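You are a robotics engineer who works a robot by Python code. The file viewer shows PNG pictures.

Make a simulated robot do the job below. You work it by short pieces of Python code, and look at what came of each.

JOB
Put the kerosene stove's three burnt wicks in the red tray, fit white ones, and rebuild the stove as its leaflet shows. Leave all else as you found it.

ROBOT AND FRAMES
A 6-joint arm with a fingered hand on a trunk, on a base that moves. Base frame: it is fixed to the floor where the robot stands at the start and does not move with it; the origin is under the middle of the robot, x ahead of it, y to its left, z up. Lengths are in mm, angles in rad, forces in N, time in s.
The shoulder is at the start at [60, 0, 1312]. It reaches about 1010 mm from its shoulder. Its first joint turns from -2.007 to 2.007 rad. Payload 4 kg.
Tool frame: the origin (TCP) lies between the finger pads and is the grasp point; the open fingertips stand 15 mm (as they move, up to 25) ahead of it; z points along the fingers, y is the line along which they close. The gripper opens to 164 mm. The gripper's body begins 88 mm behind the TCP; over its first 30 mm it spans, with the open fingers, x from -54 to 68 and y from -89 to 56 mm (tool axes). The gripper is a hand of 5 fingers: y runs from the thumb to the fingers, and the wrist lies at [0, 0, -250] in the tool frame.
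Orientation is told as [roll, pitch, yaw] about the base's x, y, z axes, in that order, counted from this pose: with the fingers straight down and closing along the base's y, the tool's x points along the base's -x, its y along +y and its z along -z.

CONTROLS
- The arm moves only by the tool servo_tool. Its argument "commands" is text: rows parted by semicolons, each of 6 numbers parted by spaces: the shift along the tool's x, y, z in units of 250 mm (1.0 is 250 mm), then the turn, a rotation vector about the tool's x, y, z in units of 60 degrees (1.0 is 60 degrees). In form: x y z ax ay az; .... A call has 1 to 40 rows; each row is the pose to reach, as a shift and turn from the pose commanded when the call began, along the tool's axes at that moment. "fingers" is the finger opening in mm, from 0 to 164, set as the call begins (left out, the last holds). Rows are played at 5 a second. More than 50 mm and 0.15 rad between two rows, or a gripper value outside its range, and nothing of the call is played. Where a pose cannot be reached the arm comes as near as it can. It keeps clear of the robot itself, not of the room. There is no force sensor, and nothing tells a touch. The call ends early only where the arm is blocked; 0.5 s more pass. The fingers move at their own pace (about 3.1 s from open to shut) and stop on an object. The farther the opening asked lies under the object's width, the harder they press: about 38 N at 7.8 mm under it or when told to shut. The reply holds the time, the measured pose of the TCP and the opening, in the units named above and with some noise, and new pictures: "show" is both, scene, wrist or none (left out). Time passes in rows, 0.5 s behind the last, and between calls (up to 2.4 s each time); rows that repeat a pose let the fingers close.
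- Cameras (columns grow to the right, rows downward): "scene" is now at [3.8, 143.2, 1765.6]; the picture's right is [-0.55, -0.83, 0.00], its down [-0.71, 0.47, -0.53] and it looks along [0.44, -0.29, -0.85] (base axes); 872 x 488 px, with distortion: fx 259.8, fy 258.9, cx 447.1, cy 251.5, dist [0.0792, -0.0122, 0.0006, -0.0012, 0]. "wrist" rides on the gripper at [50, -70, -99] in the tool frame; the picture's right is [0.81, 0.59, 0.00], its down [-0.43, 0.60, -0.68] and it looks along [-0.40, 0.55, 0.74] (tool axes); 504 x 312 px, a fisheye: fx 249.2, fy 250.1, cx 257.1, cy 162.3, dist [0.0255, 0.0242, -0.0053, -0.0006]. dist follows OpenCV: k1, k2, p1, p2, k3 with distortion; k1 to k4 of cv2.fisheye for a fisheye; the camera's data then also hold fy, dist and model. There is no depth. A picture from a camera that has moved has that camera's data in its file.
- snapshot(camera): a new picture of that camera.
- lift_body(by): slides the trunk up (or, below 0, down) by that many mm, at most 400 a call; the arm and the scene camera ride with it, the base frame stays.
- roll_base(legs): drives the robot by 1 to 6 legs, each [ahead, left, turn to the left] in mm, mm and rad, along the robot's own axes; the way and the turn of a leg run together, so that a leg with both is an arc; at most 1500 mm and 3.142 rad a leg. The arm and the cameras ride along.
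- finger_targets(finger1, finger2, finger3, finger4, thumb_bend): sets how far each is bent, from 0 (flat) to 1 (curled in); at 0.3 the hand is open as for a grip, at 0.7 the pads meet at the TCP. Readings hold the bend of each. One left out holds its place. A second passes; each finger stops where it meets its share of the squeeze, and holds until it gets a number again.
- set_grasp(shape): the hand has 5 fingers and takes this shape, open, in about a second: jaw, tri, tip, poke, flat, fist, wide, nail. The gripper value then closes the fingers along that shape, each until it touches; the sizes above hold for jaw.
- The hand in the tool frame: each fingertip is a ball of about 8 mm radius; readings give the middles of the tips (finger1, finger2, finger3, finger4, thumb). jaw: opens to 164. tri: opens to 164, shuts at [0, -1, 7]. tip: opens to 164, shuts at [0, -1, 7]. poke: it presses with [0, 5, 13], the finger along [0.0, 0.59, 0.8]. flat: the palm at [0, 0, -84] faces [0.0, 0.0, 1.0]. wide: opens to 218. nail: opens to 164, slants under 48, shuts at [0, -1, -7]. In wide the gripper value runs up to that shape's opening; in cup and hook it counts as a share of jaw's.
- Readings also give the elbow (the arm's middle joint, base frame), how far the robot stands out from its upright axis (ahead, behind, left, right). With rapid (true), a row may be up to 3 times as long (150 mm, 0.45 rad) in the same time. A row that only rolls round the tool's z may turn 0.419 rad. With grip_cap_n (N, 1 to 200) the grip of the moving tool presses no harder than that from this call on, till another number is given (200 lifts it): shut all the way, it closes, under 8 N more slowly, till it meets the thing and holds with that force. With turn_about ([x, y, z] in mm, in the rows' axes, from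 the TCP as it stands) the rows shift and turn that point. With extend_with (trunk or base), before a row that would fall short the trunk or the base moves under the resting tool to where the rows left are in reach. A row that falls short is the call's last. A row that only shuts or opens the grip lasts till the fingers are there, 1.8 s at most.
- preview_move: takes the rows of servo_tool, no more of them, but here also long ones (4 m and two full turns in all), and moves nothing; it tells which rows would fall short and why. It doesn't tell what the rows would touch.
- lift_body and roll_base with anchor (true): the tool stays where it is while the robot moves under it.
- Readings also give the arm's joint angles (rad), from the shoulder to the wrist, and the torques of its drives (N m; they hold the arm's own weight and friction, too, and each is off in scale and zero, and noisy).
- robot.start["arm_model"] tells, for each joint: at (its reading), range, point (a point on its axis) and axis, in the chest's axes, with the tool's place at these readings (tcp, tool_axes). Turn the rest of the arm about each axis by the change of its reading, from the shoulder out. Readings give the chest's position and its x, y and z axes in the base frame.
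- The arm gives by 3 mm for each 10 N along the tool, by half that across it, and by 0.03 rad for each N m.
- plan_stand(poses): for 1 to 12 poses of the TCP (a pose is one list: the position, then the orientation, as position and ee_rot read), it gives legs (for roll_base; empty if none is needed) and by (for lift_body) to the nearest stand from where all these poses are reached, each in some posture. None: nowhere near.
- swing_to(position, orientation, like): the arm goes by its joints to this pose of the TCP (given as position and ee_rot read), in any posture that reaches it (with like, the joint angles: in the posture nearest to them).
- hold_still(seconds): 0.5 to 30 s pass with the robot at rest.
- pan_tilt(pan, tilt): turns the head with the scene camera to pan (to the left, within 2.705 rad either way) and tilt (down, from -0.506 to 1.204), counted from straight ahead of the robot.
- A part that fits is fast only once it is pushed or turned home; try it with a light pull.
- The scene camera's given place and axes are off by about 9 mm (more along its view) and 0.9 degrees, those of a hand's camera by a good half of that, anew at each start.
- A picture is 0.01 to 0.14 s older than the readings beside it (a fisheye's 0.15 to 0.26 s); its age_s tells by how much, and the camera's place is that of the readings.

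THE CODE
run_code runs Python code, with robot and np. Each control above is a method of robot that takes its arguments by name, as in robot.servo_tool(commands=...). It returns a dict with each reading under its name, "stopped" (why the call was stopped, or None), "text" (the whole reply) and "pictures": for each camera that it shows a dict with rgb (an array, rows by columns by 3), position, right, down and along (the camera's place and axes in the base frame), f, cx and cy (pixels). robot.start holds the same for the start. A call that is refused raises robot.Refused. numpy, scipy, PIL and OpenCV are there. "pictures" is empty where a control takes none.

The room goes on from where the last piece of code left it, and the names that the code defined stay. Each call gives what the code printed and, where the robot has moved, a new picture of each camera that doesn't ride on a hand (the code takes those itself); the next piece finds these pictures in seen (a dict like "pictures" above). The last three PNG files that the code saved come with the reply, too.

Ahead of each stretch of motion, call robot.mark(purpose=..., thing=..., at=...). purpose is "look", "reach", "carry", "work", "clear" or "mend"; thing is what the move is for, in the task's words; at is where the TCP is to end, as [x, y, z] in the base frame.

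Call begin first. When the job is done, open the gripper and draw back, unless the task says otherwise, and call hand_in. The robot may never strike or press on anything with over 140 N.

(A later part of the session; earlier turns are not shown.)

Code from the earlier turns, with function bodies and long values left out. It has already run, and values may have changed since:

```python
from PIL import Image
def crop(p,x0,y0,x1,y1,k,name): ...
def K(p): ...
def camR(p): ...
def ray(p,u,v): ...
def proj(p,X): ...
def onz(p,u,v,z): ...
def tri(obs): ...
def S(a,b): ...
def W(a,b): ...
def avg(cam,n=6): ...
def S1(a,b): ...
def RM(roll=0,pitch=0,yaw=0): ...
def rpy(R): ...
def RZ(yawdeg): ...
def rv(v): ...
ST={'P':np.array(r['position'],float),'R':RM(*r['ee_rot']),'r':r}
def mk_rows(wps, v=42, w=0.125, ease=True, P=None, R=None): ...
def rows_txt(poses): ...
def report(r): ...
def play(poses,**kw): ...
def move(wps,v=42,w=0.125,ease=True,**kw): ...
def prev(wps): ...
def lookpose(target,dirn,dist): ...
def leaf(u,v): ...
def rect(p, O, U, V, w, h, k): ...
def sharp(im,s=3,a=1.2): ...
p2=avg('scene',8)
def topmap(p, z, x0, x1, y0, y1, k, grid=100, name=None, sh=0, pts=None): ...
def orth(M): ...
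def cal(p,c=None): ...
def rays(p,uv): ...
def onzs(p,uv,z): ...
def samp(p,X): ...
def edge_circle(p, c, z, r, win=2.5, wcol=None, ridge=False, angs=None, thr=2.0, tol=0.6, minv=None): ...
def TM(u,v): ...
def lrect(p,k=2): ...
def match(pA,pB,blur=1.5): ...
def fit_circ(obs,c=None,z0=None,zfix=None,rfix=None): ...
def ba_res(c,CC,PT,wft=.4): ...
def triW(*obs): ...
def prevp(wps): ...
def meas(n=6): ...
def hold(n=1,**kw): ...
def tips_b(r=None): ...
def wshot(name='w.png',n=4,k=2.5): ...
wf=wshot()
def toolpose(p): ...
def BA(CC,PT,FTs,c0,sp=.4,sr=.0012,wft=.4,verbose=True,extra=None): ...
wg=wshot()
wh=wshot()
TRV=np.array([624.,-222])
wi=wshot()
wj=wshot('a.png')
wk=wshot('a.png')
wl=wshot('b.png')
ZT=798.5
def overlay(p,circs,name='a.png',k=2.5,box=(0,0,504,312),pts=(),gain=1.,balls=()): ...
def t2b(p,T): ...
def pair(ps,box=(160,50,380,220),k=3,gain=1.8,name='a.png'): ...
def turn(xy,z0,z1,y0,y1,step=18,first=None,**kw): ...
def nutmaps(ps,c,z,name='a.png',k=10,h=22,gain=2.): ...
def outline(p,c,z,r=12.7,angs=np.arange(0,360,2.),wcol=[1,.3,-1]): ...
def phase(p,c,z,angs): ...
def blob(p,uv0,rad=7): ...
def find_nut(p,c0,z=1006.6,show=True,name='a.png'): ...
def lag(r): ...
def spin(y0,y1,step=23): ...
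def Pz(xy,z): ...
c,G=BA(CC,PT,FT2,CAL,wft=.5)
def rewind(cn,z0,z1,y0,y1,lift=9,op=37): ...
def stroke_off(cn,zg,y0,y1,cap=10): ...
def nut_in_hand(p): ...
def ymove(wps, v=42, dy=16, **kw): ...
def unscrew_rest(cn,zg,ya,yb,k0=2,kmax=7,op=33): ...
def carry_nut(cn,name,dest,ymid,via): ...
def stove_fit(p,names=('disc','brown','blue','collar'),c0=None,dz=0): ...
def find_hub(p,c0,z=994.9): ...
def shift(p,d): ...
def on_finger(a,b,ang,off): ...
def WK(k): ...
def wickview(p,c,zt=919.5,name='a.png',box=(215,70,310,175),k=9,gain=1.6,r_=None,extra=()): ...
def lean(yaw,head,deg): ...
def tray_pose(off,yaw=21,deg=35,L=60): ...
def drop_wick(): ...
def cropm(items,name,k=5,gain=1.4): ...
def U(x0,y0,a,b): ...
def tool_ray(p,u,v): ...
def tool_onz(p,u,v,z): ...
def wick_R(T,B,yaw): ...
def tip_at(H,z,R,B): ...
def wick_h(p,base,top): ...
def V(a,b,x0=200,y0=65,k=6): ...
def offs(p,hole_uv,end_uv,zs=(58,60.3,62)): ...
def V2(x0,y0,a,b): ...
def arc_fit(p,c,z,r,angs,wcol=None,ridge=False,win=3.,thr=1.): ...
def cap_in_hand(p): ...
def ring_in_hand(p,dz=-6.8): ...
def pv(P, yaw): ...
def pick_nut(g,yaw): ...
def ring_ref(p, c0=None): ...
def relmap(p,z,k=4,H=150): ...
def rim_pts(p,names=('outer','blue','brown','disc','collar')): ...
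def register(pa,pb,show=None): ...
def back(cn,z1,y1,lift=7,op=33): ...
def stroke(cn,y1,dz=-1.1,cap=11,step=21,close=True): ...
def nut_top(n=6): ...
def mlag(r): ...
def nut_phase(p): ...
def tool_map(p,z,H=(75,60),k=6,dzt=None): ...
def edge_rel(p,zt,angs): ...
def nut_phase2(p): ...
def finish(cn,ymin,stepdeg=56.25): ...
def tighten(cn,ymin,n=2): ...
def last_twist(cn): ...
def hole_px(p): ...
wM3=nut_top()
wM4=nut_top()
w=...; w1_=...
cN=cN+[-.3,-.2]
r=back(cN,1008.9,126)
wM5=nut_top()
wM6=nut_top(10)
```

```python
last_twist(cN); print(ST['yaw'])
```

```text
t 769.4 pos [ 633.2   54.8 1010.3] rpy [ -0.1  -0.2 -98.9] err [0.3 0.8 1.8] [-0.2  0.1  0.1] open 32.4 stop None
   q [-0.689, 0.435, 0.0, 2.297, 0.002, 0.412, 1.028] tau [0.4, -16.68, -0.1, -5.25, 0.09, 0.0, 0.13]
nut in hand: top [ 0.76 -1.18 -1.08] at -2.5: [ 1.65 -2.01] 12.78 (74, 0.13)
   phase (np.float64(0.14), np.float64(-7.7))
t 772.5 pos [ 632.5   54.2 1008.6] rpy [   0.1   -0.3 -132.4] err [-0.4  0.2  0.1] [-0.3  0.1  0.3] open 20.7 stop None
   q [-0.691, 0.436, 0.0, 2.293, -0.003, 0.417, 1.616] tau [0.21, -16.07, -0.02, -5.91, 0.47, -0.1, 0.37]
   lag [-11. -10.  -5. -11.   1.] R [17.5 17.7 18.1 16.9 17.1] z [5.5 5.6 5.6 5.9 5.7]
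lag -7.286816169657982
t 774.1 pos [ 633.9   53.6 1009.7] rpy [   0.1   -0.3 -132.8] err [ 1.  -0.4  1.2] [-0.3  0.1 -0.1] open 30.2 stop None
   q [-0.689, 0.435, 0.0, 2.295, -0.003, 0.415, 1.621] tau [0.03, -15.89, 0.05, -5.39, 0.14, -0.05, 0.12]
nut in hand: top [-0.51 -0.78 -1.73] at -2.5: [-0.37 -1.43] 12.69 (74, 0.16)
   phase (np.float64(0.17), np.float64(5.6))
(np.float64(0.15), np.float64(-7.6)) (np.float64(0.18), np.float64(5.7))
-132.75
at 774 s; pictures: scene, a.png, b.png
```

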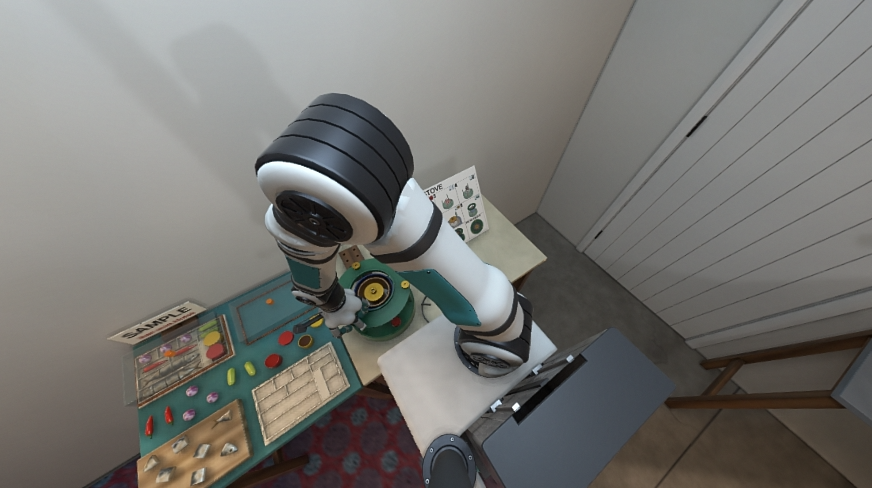

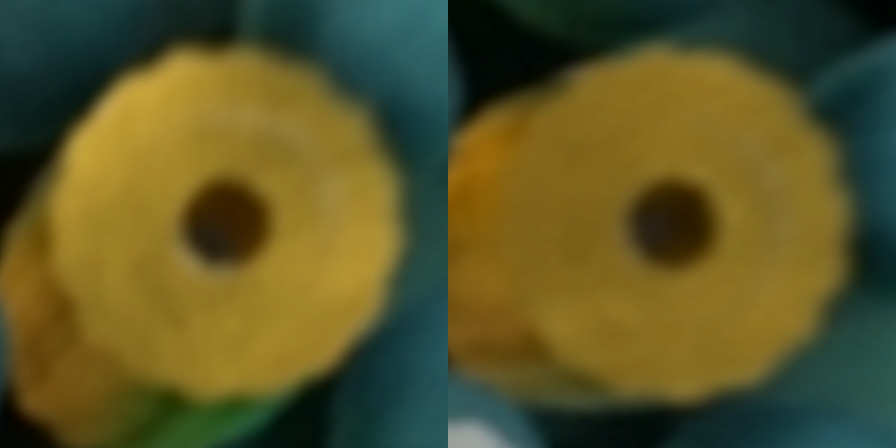

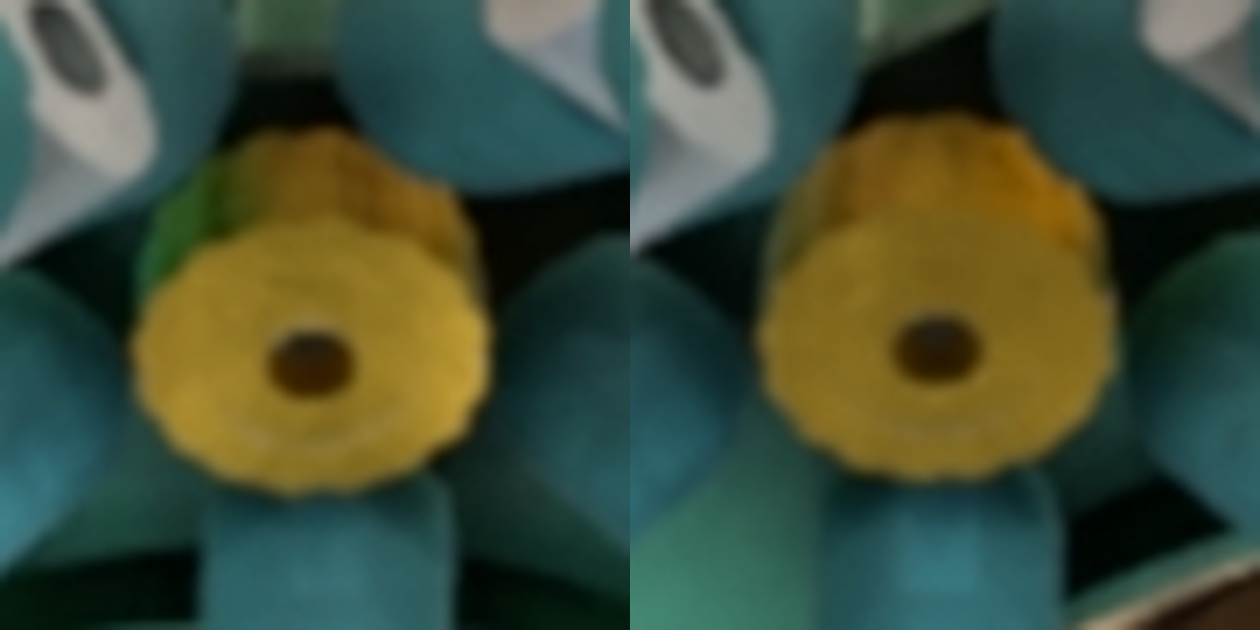

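```python
p0=nut_phase2(avg('wrist',12))
r=stroke(cN,ST['yaw']-33.75,dz=0,step=6,cap=18); print('lag',mlag(r))
r=hold(2,fingers=31); b=avg('wrist',12); j1=nut_phase(b); p1=nut_phase2(b); print(p0,p1)
overlay(cal(b),[],'b.png',k=2.5,gain=1.2)
```

```text
t 777.2 pos [ 633.6   54.2 1008.8] rpy [   0.2   -0.1 -166.2] err [0.7 0.2 0.3] [-0.2  0.1  0.3] open 21.5 stop None
   q [-0.691, 0.436, 0.0, 2.293, -0.007, 0.414, 2.21] tau [-0.56, -16.2, -0.17, -4.51, 0.8, -0.03, 0.42]
   lag [ -5. -20. -15. -10.  -2.] R [17.6 17.4 18.3 17.  16.8] z [5.2 5.2 5.9 5.7 5.8]
lag -10.516685719662139
t 778.8 pos [ 632.9   54.7 1009.5] rpy [   0.5   -0.2 -166.6] err [0.  0.7 1. ] [-0.5  0.1 -0.1] open 31.4 stop None
   q [-0.693, 0.435, 0.0, 2.295, -0.01, 0.415, 2.222] tau [0.28, -16.34, 0.04, -5.2, 0.07, -0.12, 0.1]
nut in hand: top [-0.44 -0.14 -1.24] at -2.5: [-0.81 -1.16] 12.76 (74, 0.15)
   phase (np.float64(0.14), np.float64(2.7))
(np.float64(0.16), np.float64(5.4)) (np.float64(0.15), np.float64(2.6))
at 779 s; pictures: scene, b.png
```

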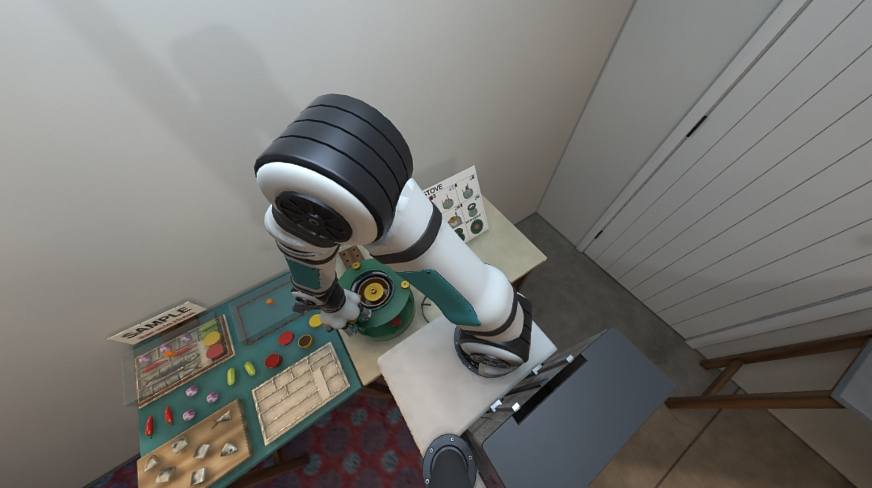

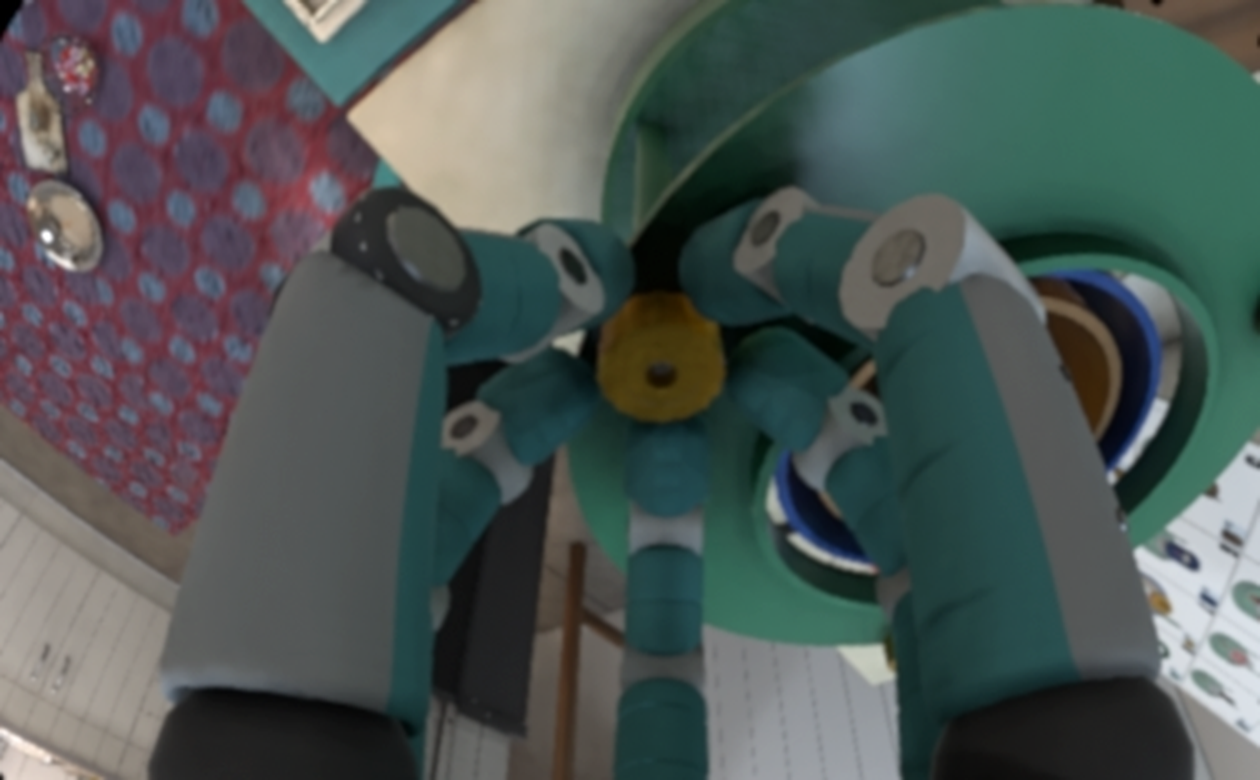

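```python
import inspect
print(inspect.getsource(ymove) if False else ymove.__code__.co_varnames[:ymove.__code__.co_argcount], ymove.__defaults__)
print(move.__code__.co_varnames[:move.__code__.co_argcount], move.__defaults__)
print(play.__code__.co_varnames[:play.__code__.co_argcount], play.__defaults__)
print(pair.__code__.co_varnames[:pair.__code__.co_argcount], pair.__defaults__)
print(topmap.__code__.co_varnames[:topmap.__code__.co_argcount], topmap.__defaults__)
print('TRV',TRV, 'G',G)
ps=avg('scene',6)
print(ps['position'],ps['along'])
print(proj(ps,[[623.5,-221.6,803],[706.6,-23,1000]]))
crop(ps,250,60,650,420,3,'a.png')
def sheet(ims,name,k=1.6,cols=2):
    W_,H_=int(504*k),int(312*k)
    rows_=(len(ims)+cols-1)//cols
    S_=Image.new('RGB',(W_*cols,H_*rows_))
    for i,p_ in enumerate(ims):
        S_.paste(Image.fromarray(p_['rgb']).resize((W_,H_),Image.LANCZOS),((i%cols)*W_,(i//cols)*H_))
    S_.save(name)
sheet([wf,wg,wh,wi,wk,wl],'b.png')
crop(p2,250,60,650,420,3,'c.png')
```

```text
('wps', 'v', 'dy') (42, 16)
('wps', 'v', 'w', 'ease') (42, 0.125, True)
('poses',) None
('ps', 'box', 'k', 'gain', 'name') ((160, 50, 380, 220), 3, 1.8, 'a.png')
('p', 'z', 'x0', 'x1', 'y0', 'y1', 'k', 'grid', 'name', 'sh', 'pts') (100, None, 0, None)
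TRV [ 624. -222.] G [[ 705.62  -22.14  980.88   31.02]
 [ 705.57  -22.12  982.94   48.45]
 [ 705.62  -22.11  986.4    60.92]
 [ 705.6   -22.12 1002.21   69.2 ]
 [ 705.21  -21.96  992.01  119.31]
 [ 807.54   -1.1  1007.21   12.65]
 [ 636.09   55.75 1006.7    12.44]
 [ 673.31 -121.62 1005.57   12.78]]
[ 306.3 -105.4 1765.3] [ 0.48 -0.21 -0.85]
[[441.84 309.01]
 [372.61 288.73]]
at 779 s; pictures: a.png, b.png, c.png
```

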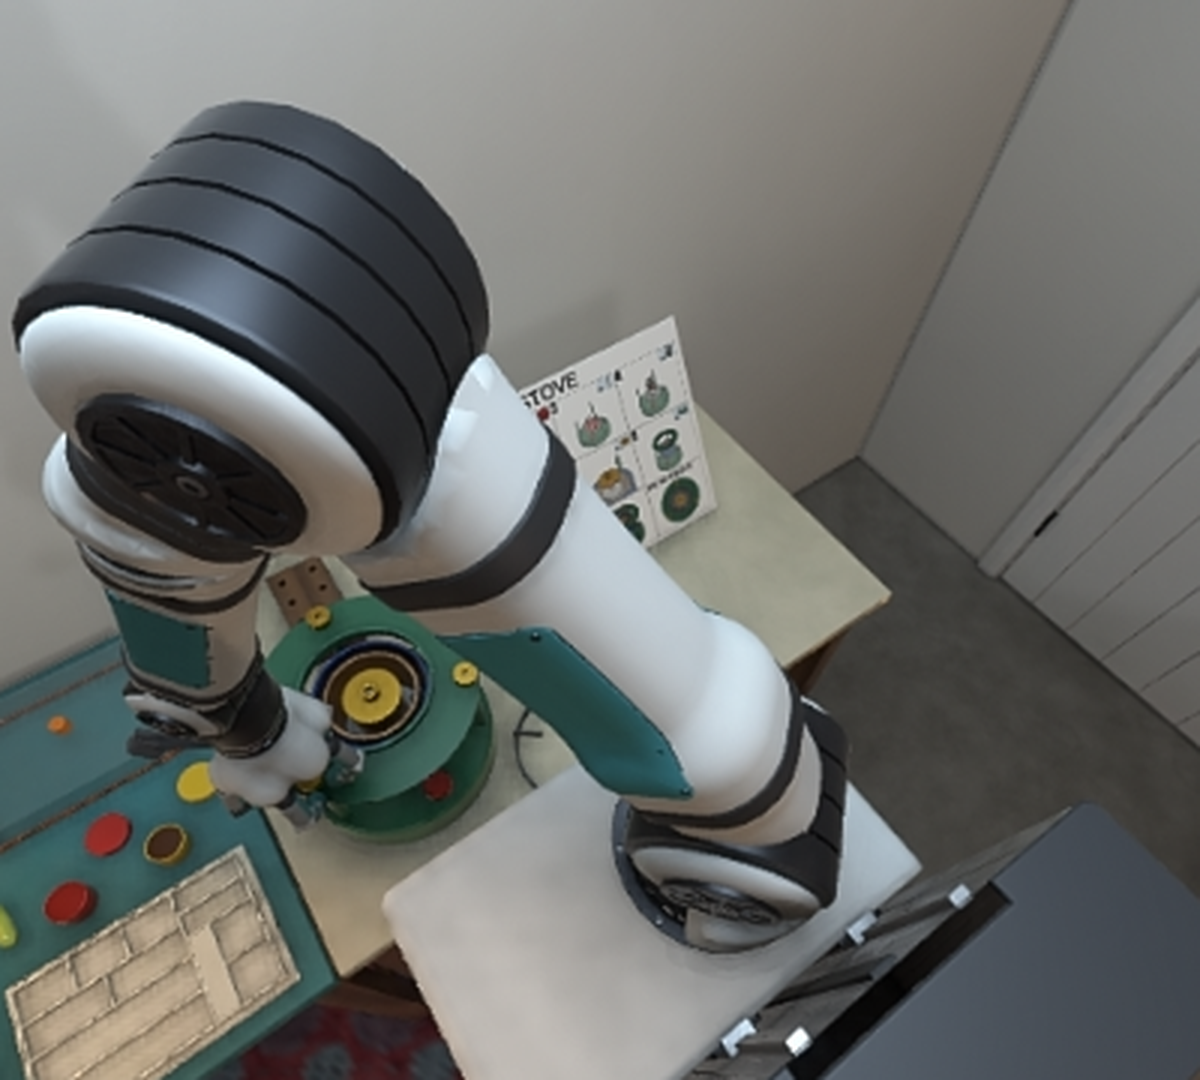

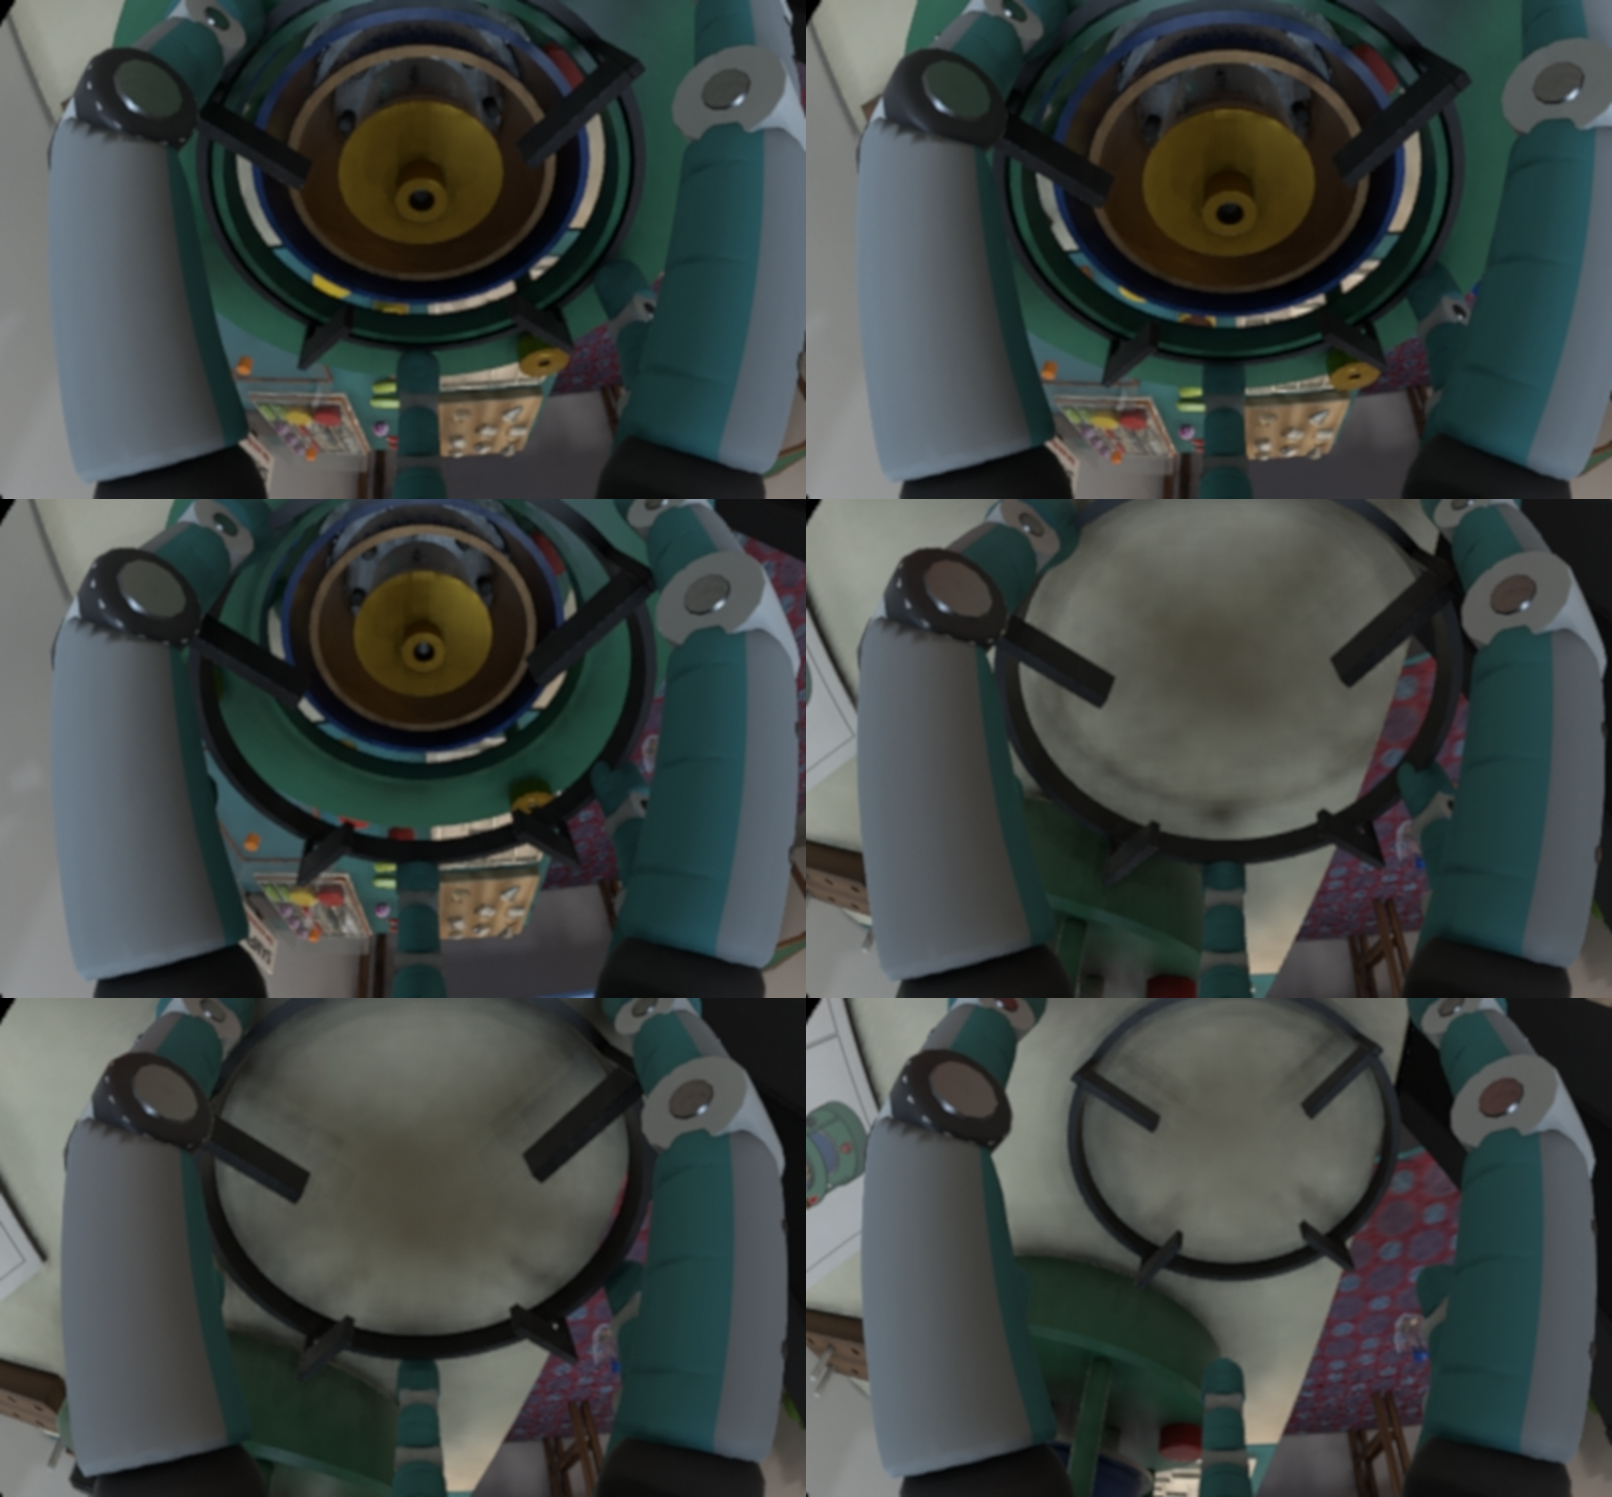

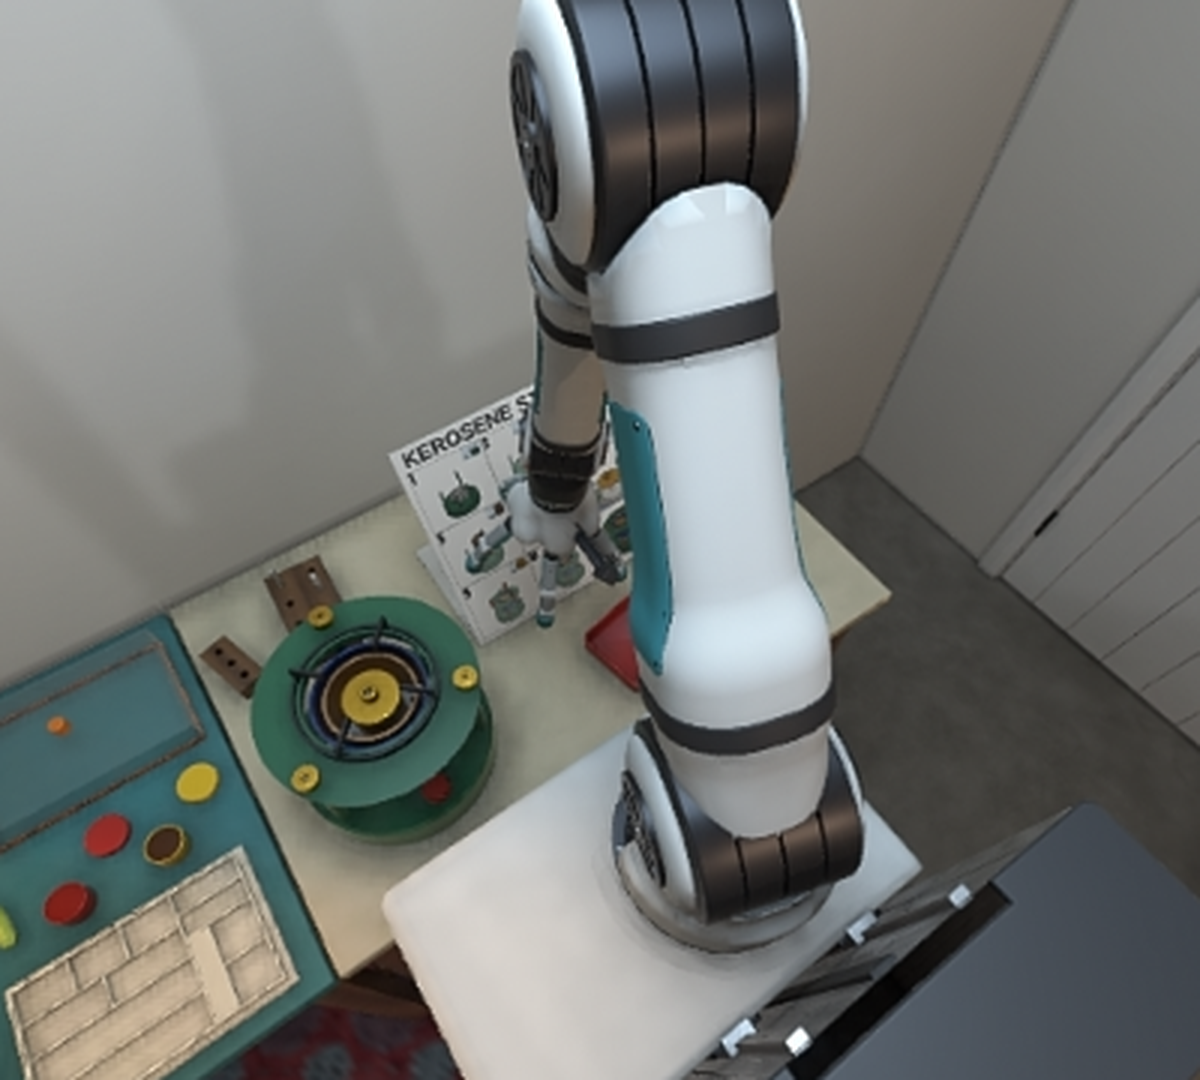

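```python
robot.mark(purpose='clear',thing='third brass nut',at=[645,30,1050])
r=ymove([(Pz(cN,1028),-166.5,10),(np.array([645,30,1050.]),-140,25)],dy=15)
robot.mark(purpose='reach',thing='trivet',at=[623.5,-221.6,816])
r=ymove([(np.array([690,-90,1058.]),-50),(np.array([700,-200,1055.]),25),(np.array([695,-255,1020.]),48),(np.array([660,-255,930.]),48),(np.array([630,-228,885.]),48,30),(np.array([624,-222,876.]),48,8)],dy=18,fingers=164)
r=robot.set_grasp(shape='tri'); print(r['text'])
wT0=avg('wrist',4)
sheet([wl,wT0],'b.png',k=2)
print(toolpose(wl) ,toolpose(wT0))
```

```text
t 780.3 pos [ 645.3   29.4 1050.8] rpy [  -0.1   -0.2 -139.7] err [ 0.3 -0.6  0.8] [-0.1  0.2  0.3] open 30.8 stop None
   q [-0.623, 0.304, 0.0, 2.335, 0.003, 0.504, 1.672] tau [-0.61, -14.25, 0.03, -6.65, 0.08, -0.04, 0.16]
t 784.3 pos [ 623.4 -222.8  878.3] rpy [ 0.1  0.1 48.1] err [-0.6 -0.8  2.3] [-0.   0.1  0.1] open 163.8 stop None
   q [0.117, 0.792, 0.0, 2.553, -0.005, -0.204, -2.337] tau [0.64, -16.05, -0.04, 0.54, 0.02, -0.09, 0.22]
time: 785.2
position: [623.6, -223.0, 878.5]
ee_rot: [0.001, 0.001, 0.839]
opening: 163.9
shape: tri
bend: [0.01, 0.3, 0.3, 0.0, 0.27]
fingertips: [[110.8, -36.3, -8.9], [53.0, 73.4, 6.5], [-53.5, 73.0, 7.0], [-113.2, -36.8, -11.0], [0.5, -90.0, 7.0]]
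joint angles: [0.119, 0.791, 0.0, 2.553, -0.009, -0.204, -2.335]
joint torques: [-0.11, -15.66, 0.04, 0.95, 0.14, -0.07, 0.09]
elbow: [666.2, -219.3, 1531.5]
trunk travel left (down, up): [-840.0, 150.0]
robot x, y, heading: [331.2, -251.2, 0.184]
stands out: [420.0, 322.0, 308.0, 308.0]
chest position: [331.1, -249.5, 1312.5]
chest axes: [[0.9833, 0.1821, -0.0011], [-0.1821, 0.9833, -0.0007], [0.001, 0.0008, 1.0]]
head pan, tilt: [-0.588, 1.016]
(array([ 629.24, -229.91,  876.25]), array([[-0.67, -0.74,  0.  ],
       [-0.74,  0.67, -0.  ],
       [ 0.  , -0.  , -1.  ]])) (array([ 623.98, -222.48,  877.21]), array([[-0.67, -0.74,  0.  ],
       [-0.74,  0.67, -0.  ],
       [-0.  , -0.  , -1.  ]]))
at 785 s; pictures: scene
```

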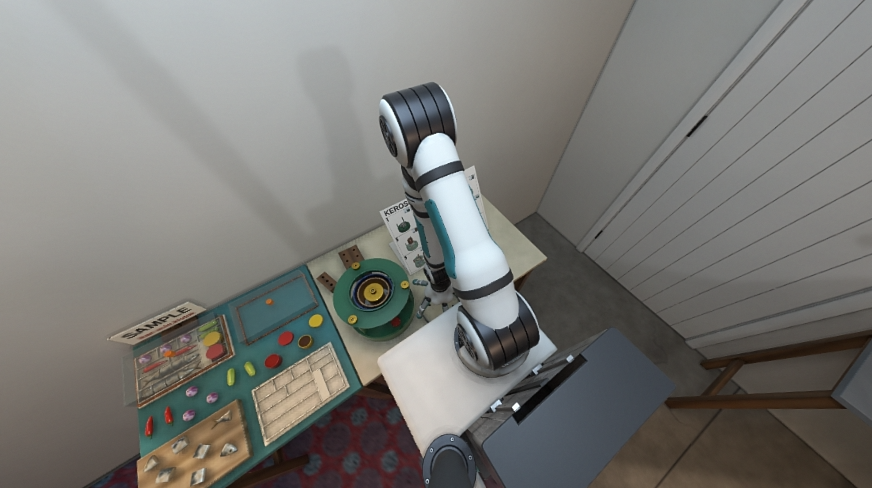

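```python
sheet([wl,wT0],'b.png',k=2)
overlay(cal(wT0),[((623.5,-221.6),ZT+8,77),((623.5,-221.6),ZT+8,72)],'a.png',k=3,gain=1.5)
overlay(cal(wl),[((623.5,-221.6),ZT+8,77),((623.5,-221.6),ZT+8,72)],'c.png',k=3,gain=1.5)
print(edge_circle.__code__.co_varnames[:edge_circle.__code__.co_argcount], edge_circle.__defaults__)
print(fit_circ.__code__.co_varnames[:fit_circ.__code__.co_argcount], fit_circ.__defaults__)
for nm_,p_ in (('wf',wf),('wg',wg),('wh',wh),('wi',wi),('wj',wj),('wk',wk),('wl',wl),('wT0',wT0)): print(nm_,toolpose(p_)[0], list(p_.keys()))
```

```text
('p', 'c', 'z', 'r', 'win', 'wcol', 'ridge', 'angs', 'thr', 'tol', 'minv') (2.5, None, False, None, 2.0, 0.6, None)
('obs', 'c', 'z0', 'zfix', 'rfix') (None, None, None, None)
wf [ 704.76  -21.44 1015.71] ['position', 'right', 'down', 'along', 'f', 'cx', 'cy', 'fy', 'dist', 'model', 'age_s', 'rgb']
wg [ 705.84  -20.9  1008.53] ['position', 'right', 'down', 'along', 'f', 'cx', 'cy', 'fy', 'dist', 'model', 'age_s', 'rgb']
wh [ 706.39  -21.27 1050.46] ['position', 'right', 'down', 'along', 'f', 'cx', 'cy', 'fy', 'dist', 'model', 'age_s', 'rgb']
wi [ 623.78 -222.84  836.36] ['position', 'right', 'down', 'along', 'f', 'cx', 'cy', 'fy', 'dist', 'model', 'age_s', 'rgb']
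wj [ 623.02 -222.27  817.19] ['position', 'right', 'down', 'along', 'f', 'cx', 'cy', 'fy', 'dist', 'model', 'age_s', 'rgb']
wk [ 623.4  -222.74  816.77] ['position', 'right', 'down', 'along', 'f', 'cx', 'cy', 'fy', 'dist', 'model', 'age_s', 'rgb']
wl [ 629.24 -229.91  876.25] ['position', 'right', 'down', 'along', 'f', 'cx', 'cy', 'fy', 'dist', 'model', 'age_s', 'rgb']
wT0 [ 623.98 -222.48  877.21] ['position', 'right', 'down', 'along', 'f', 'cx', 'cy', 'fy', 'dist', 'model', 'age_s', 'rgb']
at 785 s; pictures: a.png, c.png
```

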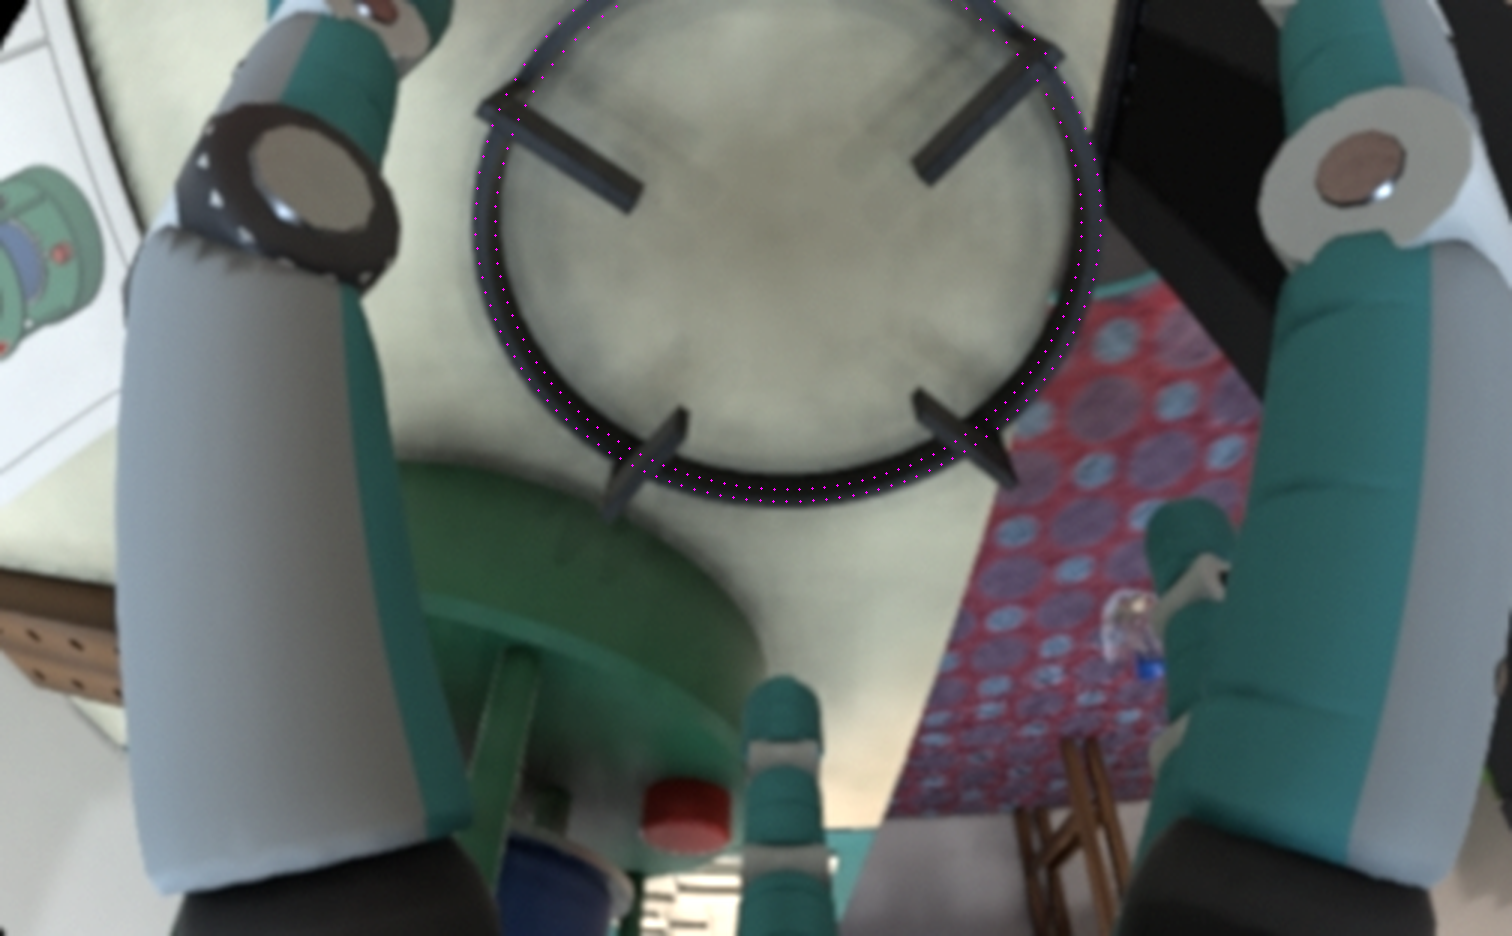

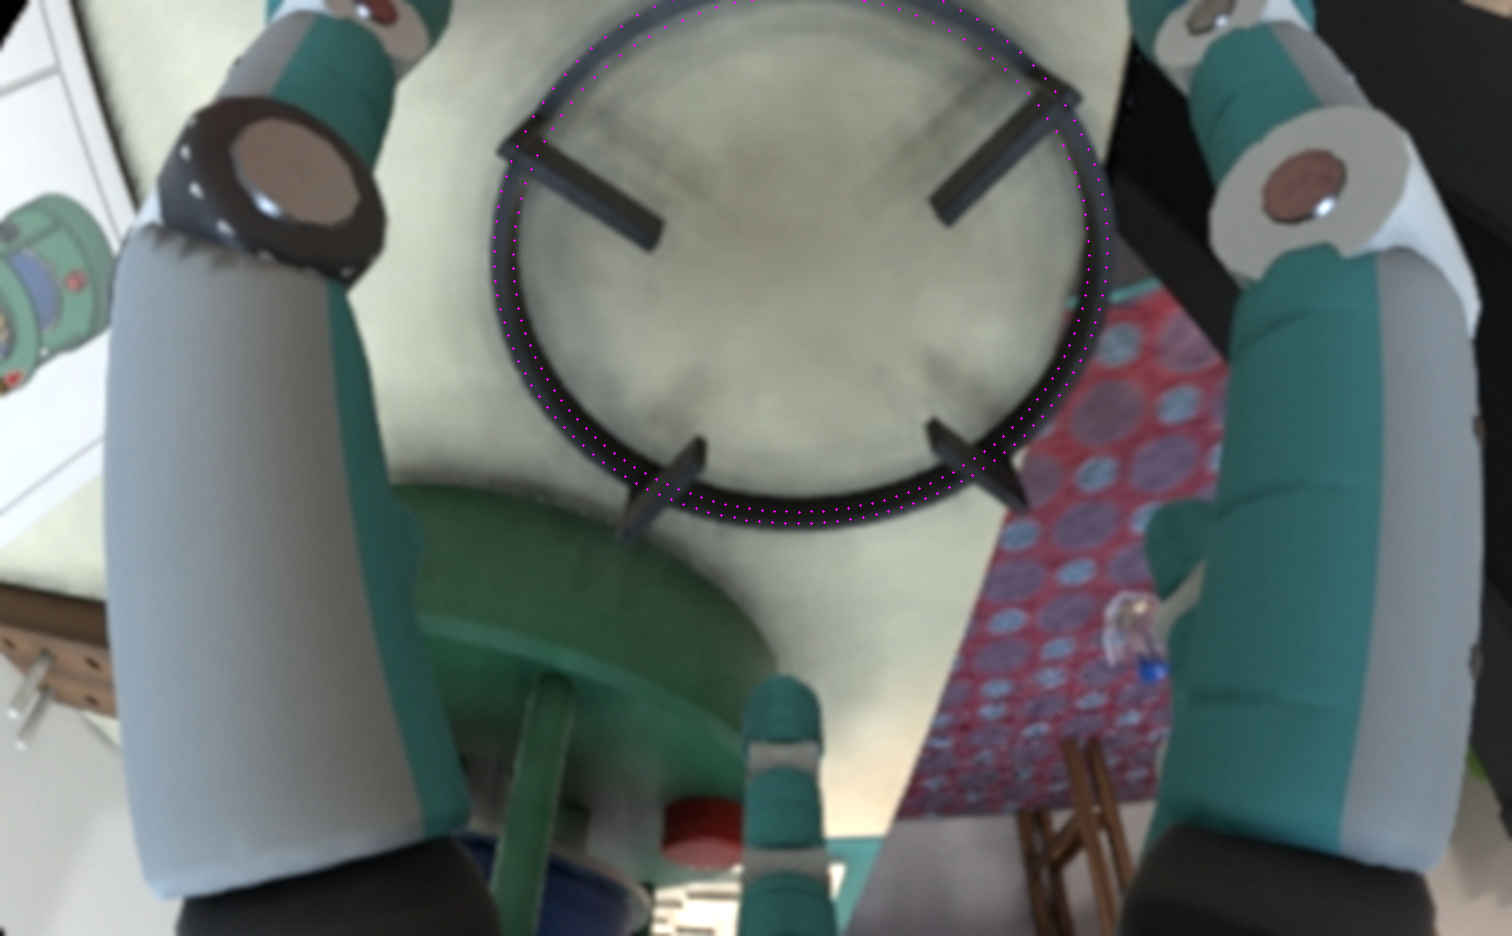

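```python
TC_=np.array([623.6,-221.4])
r=ymove([(Pz(TC_,835),48,25),(Pz(TC_,820),48,8),(Pz(TC_,815),48,3)])
wT1=avg('wrist',3); print(toolpose(wT1)[0])
sheet([wk,wT1],'b.png',k=2)
```

```text
t 786.8 pos [ 623.1 -221.3  818.1] rpy [ 0.1  0.1 48.1] err [-0.5  0.1  3.1] [-0.   0.1  0.1] open 163.8 stop None
   q [0.112, 1.016, 0.0, 2.435, -0.005, -0.309, -2.334] tau [0.24, -16.92, 0.04, 1.64, 0.1, -0.14, 0.13]
[ 622.89 -222.67  816.44]
at 787 s; pictures: scene
```

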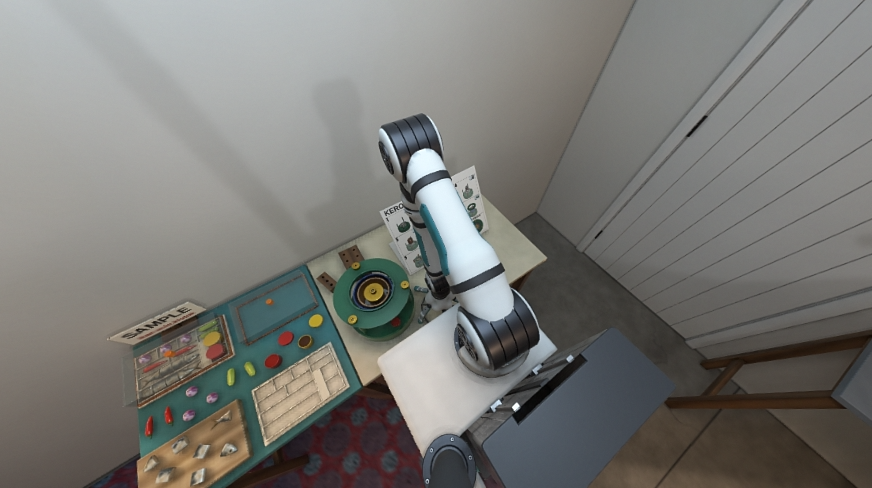

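```python
sheet([wk,wT1],'d.png',k=1.6)
rs=[robot.snapshot(camera='wrist') for i in range(6)]
print(np.mean([toolpose(x['pictures']['wrist'])[0] for x in rs],0))
print(rs[0]['text'])
```

```text
[ 622.89 -222.67  816.44]
taken
at 787 s; pictures: d.png
```

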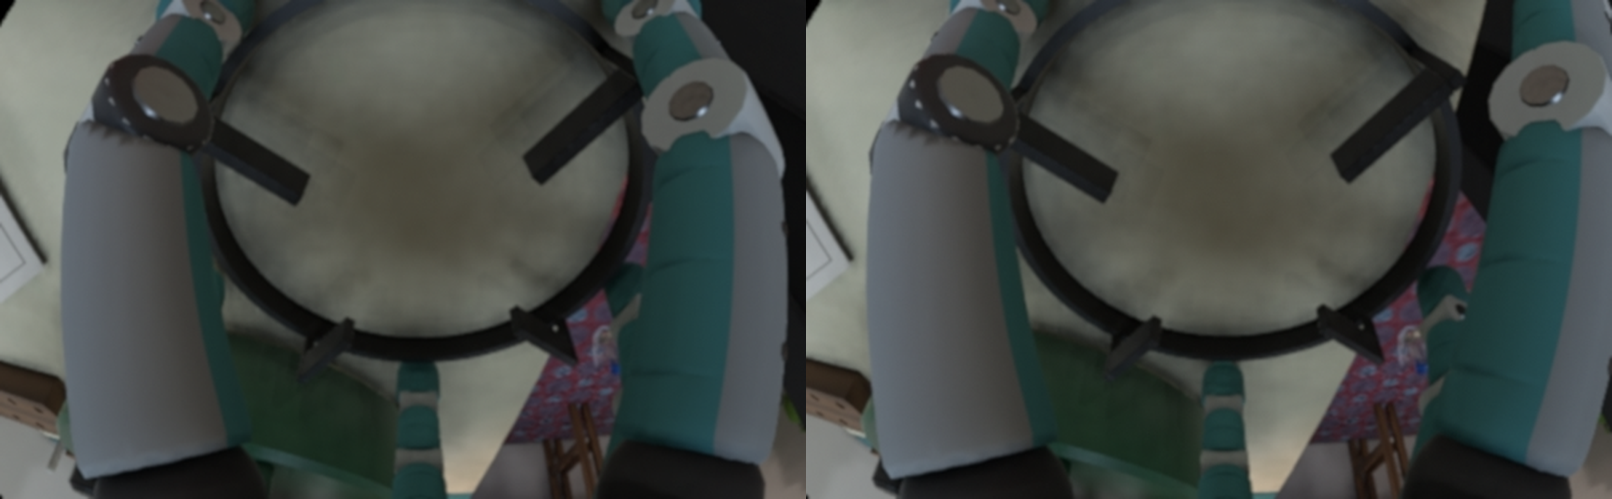

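```python
r=hold(4,fingers=140,grip_cap_n=20); lag(r); print(r['opening'],r['bend'])
robot.mark(purpose='carry',thing='trivet',at=[706.6,-23,1009])
r=ymove([(Pz(TC_,823),48,5),(Pz(TC_,836),48,8)]); lag(r); print(r['opening'],r['bend'])
wT2=avg('wrist',3); print(toolpose(wT2)[0])
sheet([wi,wT2],'d.png',k=1.6)
```

```text
t 788.6 pos [ 622.9 -221.4  818.4] rpy [-0.1  0.1 48.1] err [-0.7  0.   3.4] [-0.1 -0.   0.1] open 151.2 stop None
   q [0.112, 1.014, 0.0, 2.435, 0.0, -0.309, -2.335] tau [-0.04, -16.4, -0.03, 1.76, 0.02, 0.02, 0.08]
   lag [-0.  0. -0. -1.  0.] R [102.   81.4  79.8 101.7  80.8] z [1.7 8.2 8.  2.3 7.5]
151.2 [0.21, 0.34, 0.35, 0.19, 0.33]
t 790.0 pos [ 624.2 -220.7  838.2] rpy [ 0.1  0.1 48.1] err [0.6 0.7 2.2] [-0.   0.1  0.1] open 151.3 stop None
   q [0.112, 0.941, 0.0, 2.478, -0.007, -0.278, -2.332] tau [-0.01, -17.35, 0.11, 1.95, 0.14, -0.04, 0.12]
   lag [-0.  0. -0. -1.  0.] R [ 94.7  81.4  79.8 101.7  80.8] z [5.9 8.2 8.  2.3 7.5]
151.3 [0.27, 0.34, 0.35, 0.19, 0.33]
[ 622.39 -222.67  837.21]
at 790 s; pictures: scene, d.png
```

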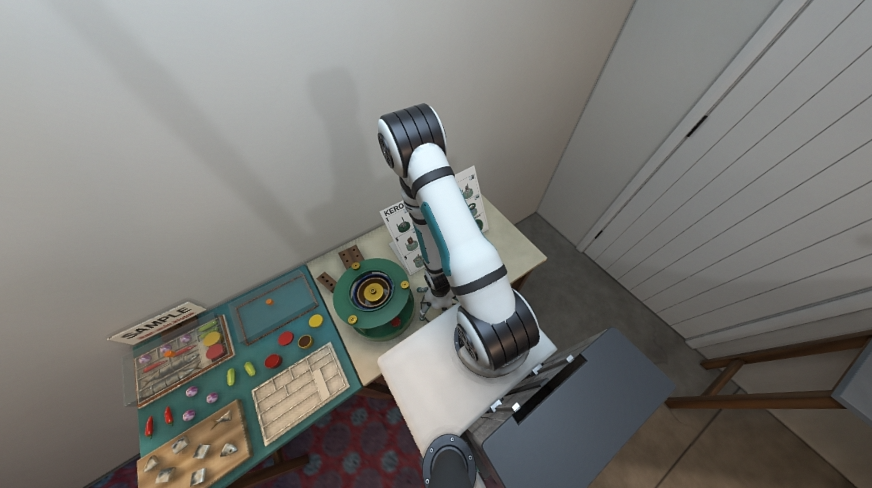

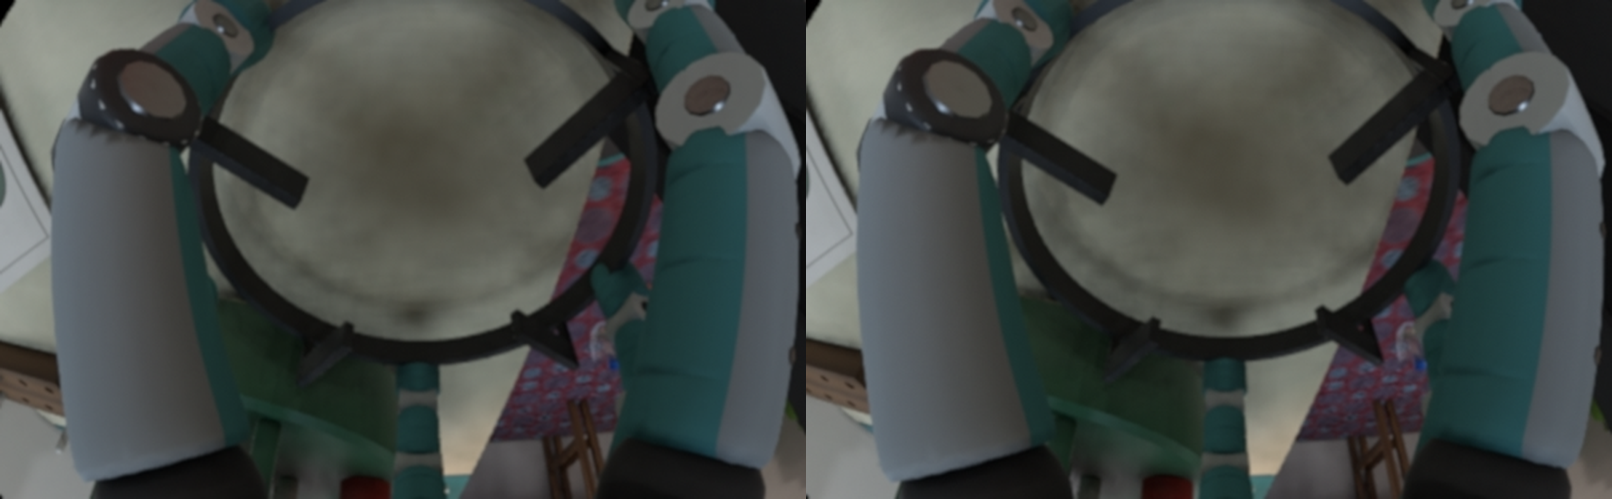

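```python
AXt=np.array([706.6,-22.6])
r=ymove([(np.array([630,-230,865.]),48,25),(np.array([660,-255,930.]),48,35),(np.array([695,-255,1020.]),47,35),(np.array([700,-200,1055.]),46,35),(Pz(AXt+[0,-25],1052),44.5,35),(Pz(AXt,1042),44.5,15),(Pz(AXt,1026),44.5,5)])
lag(r); print(r['opening'],r['bend'])
wT3=avg('wrist',5); print(toolpose(wT3)[0])
sheet([wg,wT3],'d.png',k=1.6)
crop(wT3,0,0,504,312,3,'a.png')
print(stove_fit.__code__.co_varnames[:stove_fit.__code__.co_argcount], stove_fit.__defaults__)
```

```text
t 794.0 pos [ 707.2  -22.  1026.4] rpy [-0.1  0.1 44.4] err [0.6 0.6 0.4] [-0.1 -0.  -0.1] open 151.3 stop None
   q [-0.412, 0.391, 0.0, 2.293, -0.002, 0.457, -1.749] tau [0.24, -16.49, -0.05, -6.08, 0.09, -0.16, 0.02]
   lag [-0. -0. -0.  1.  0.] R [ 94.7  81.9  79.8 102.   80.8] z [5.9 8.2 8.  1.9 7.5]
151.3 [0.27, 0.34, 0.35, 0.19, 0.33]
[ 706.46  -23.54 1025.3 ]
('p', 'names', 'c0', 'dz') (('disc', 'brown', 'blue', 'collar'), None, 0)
at 794 s; pictures: scene, d.png, a.png
```

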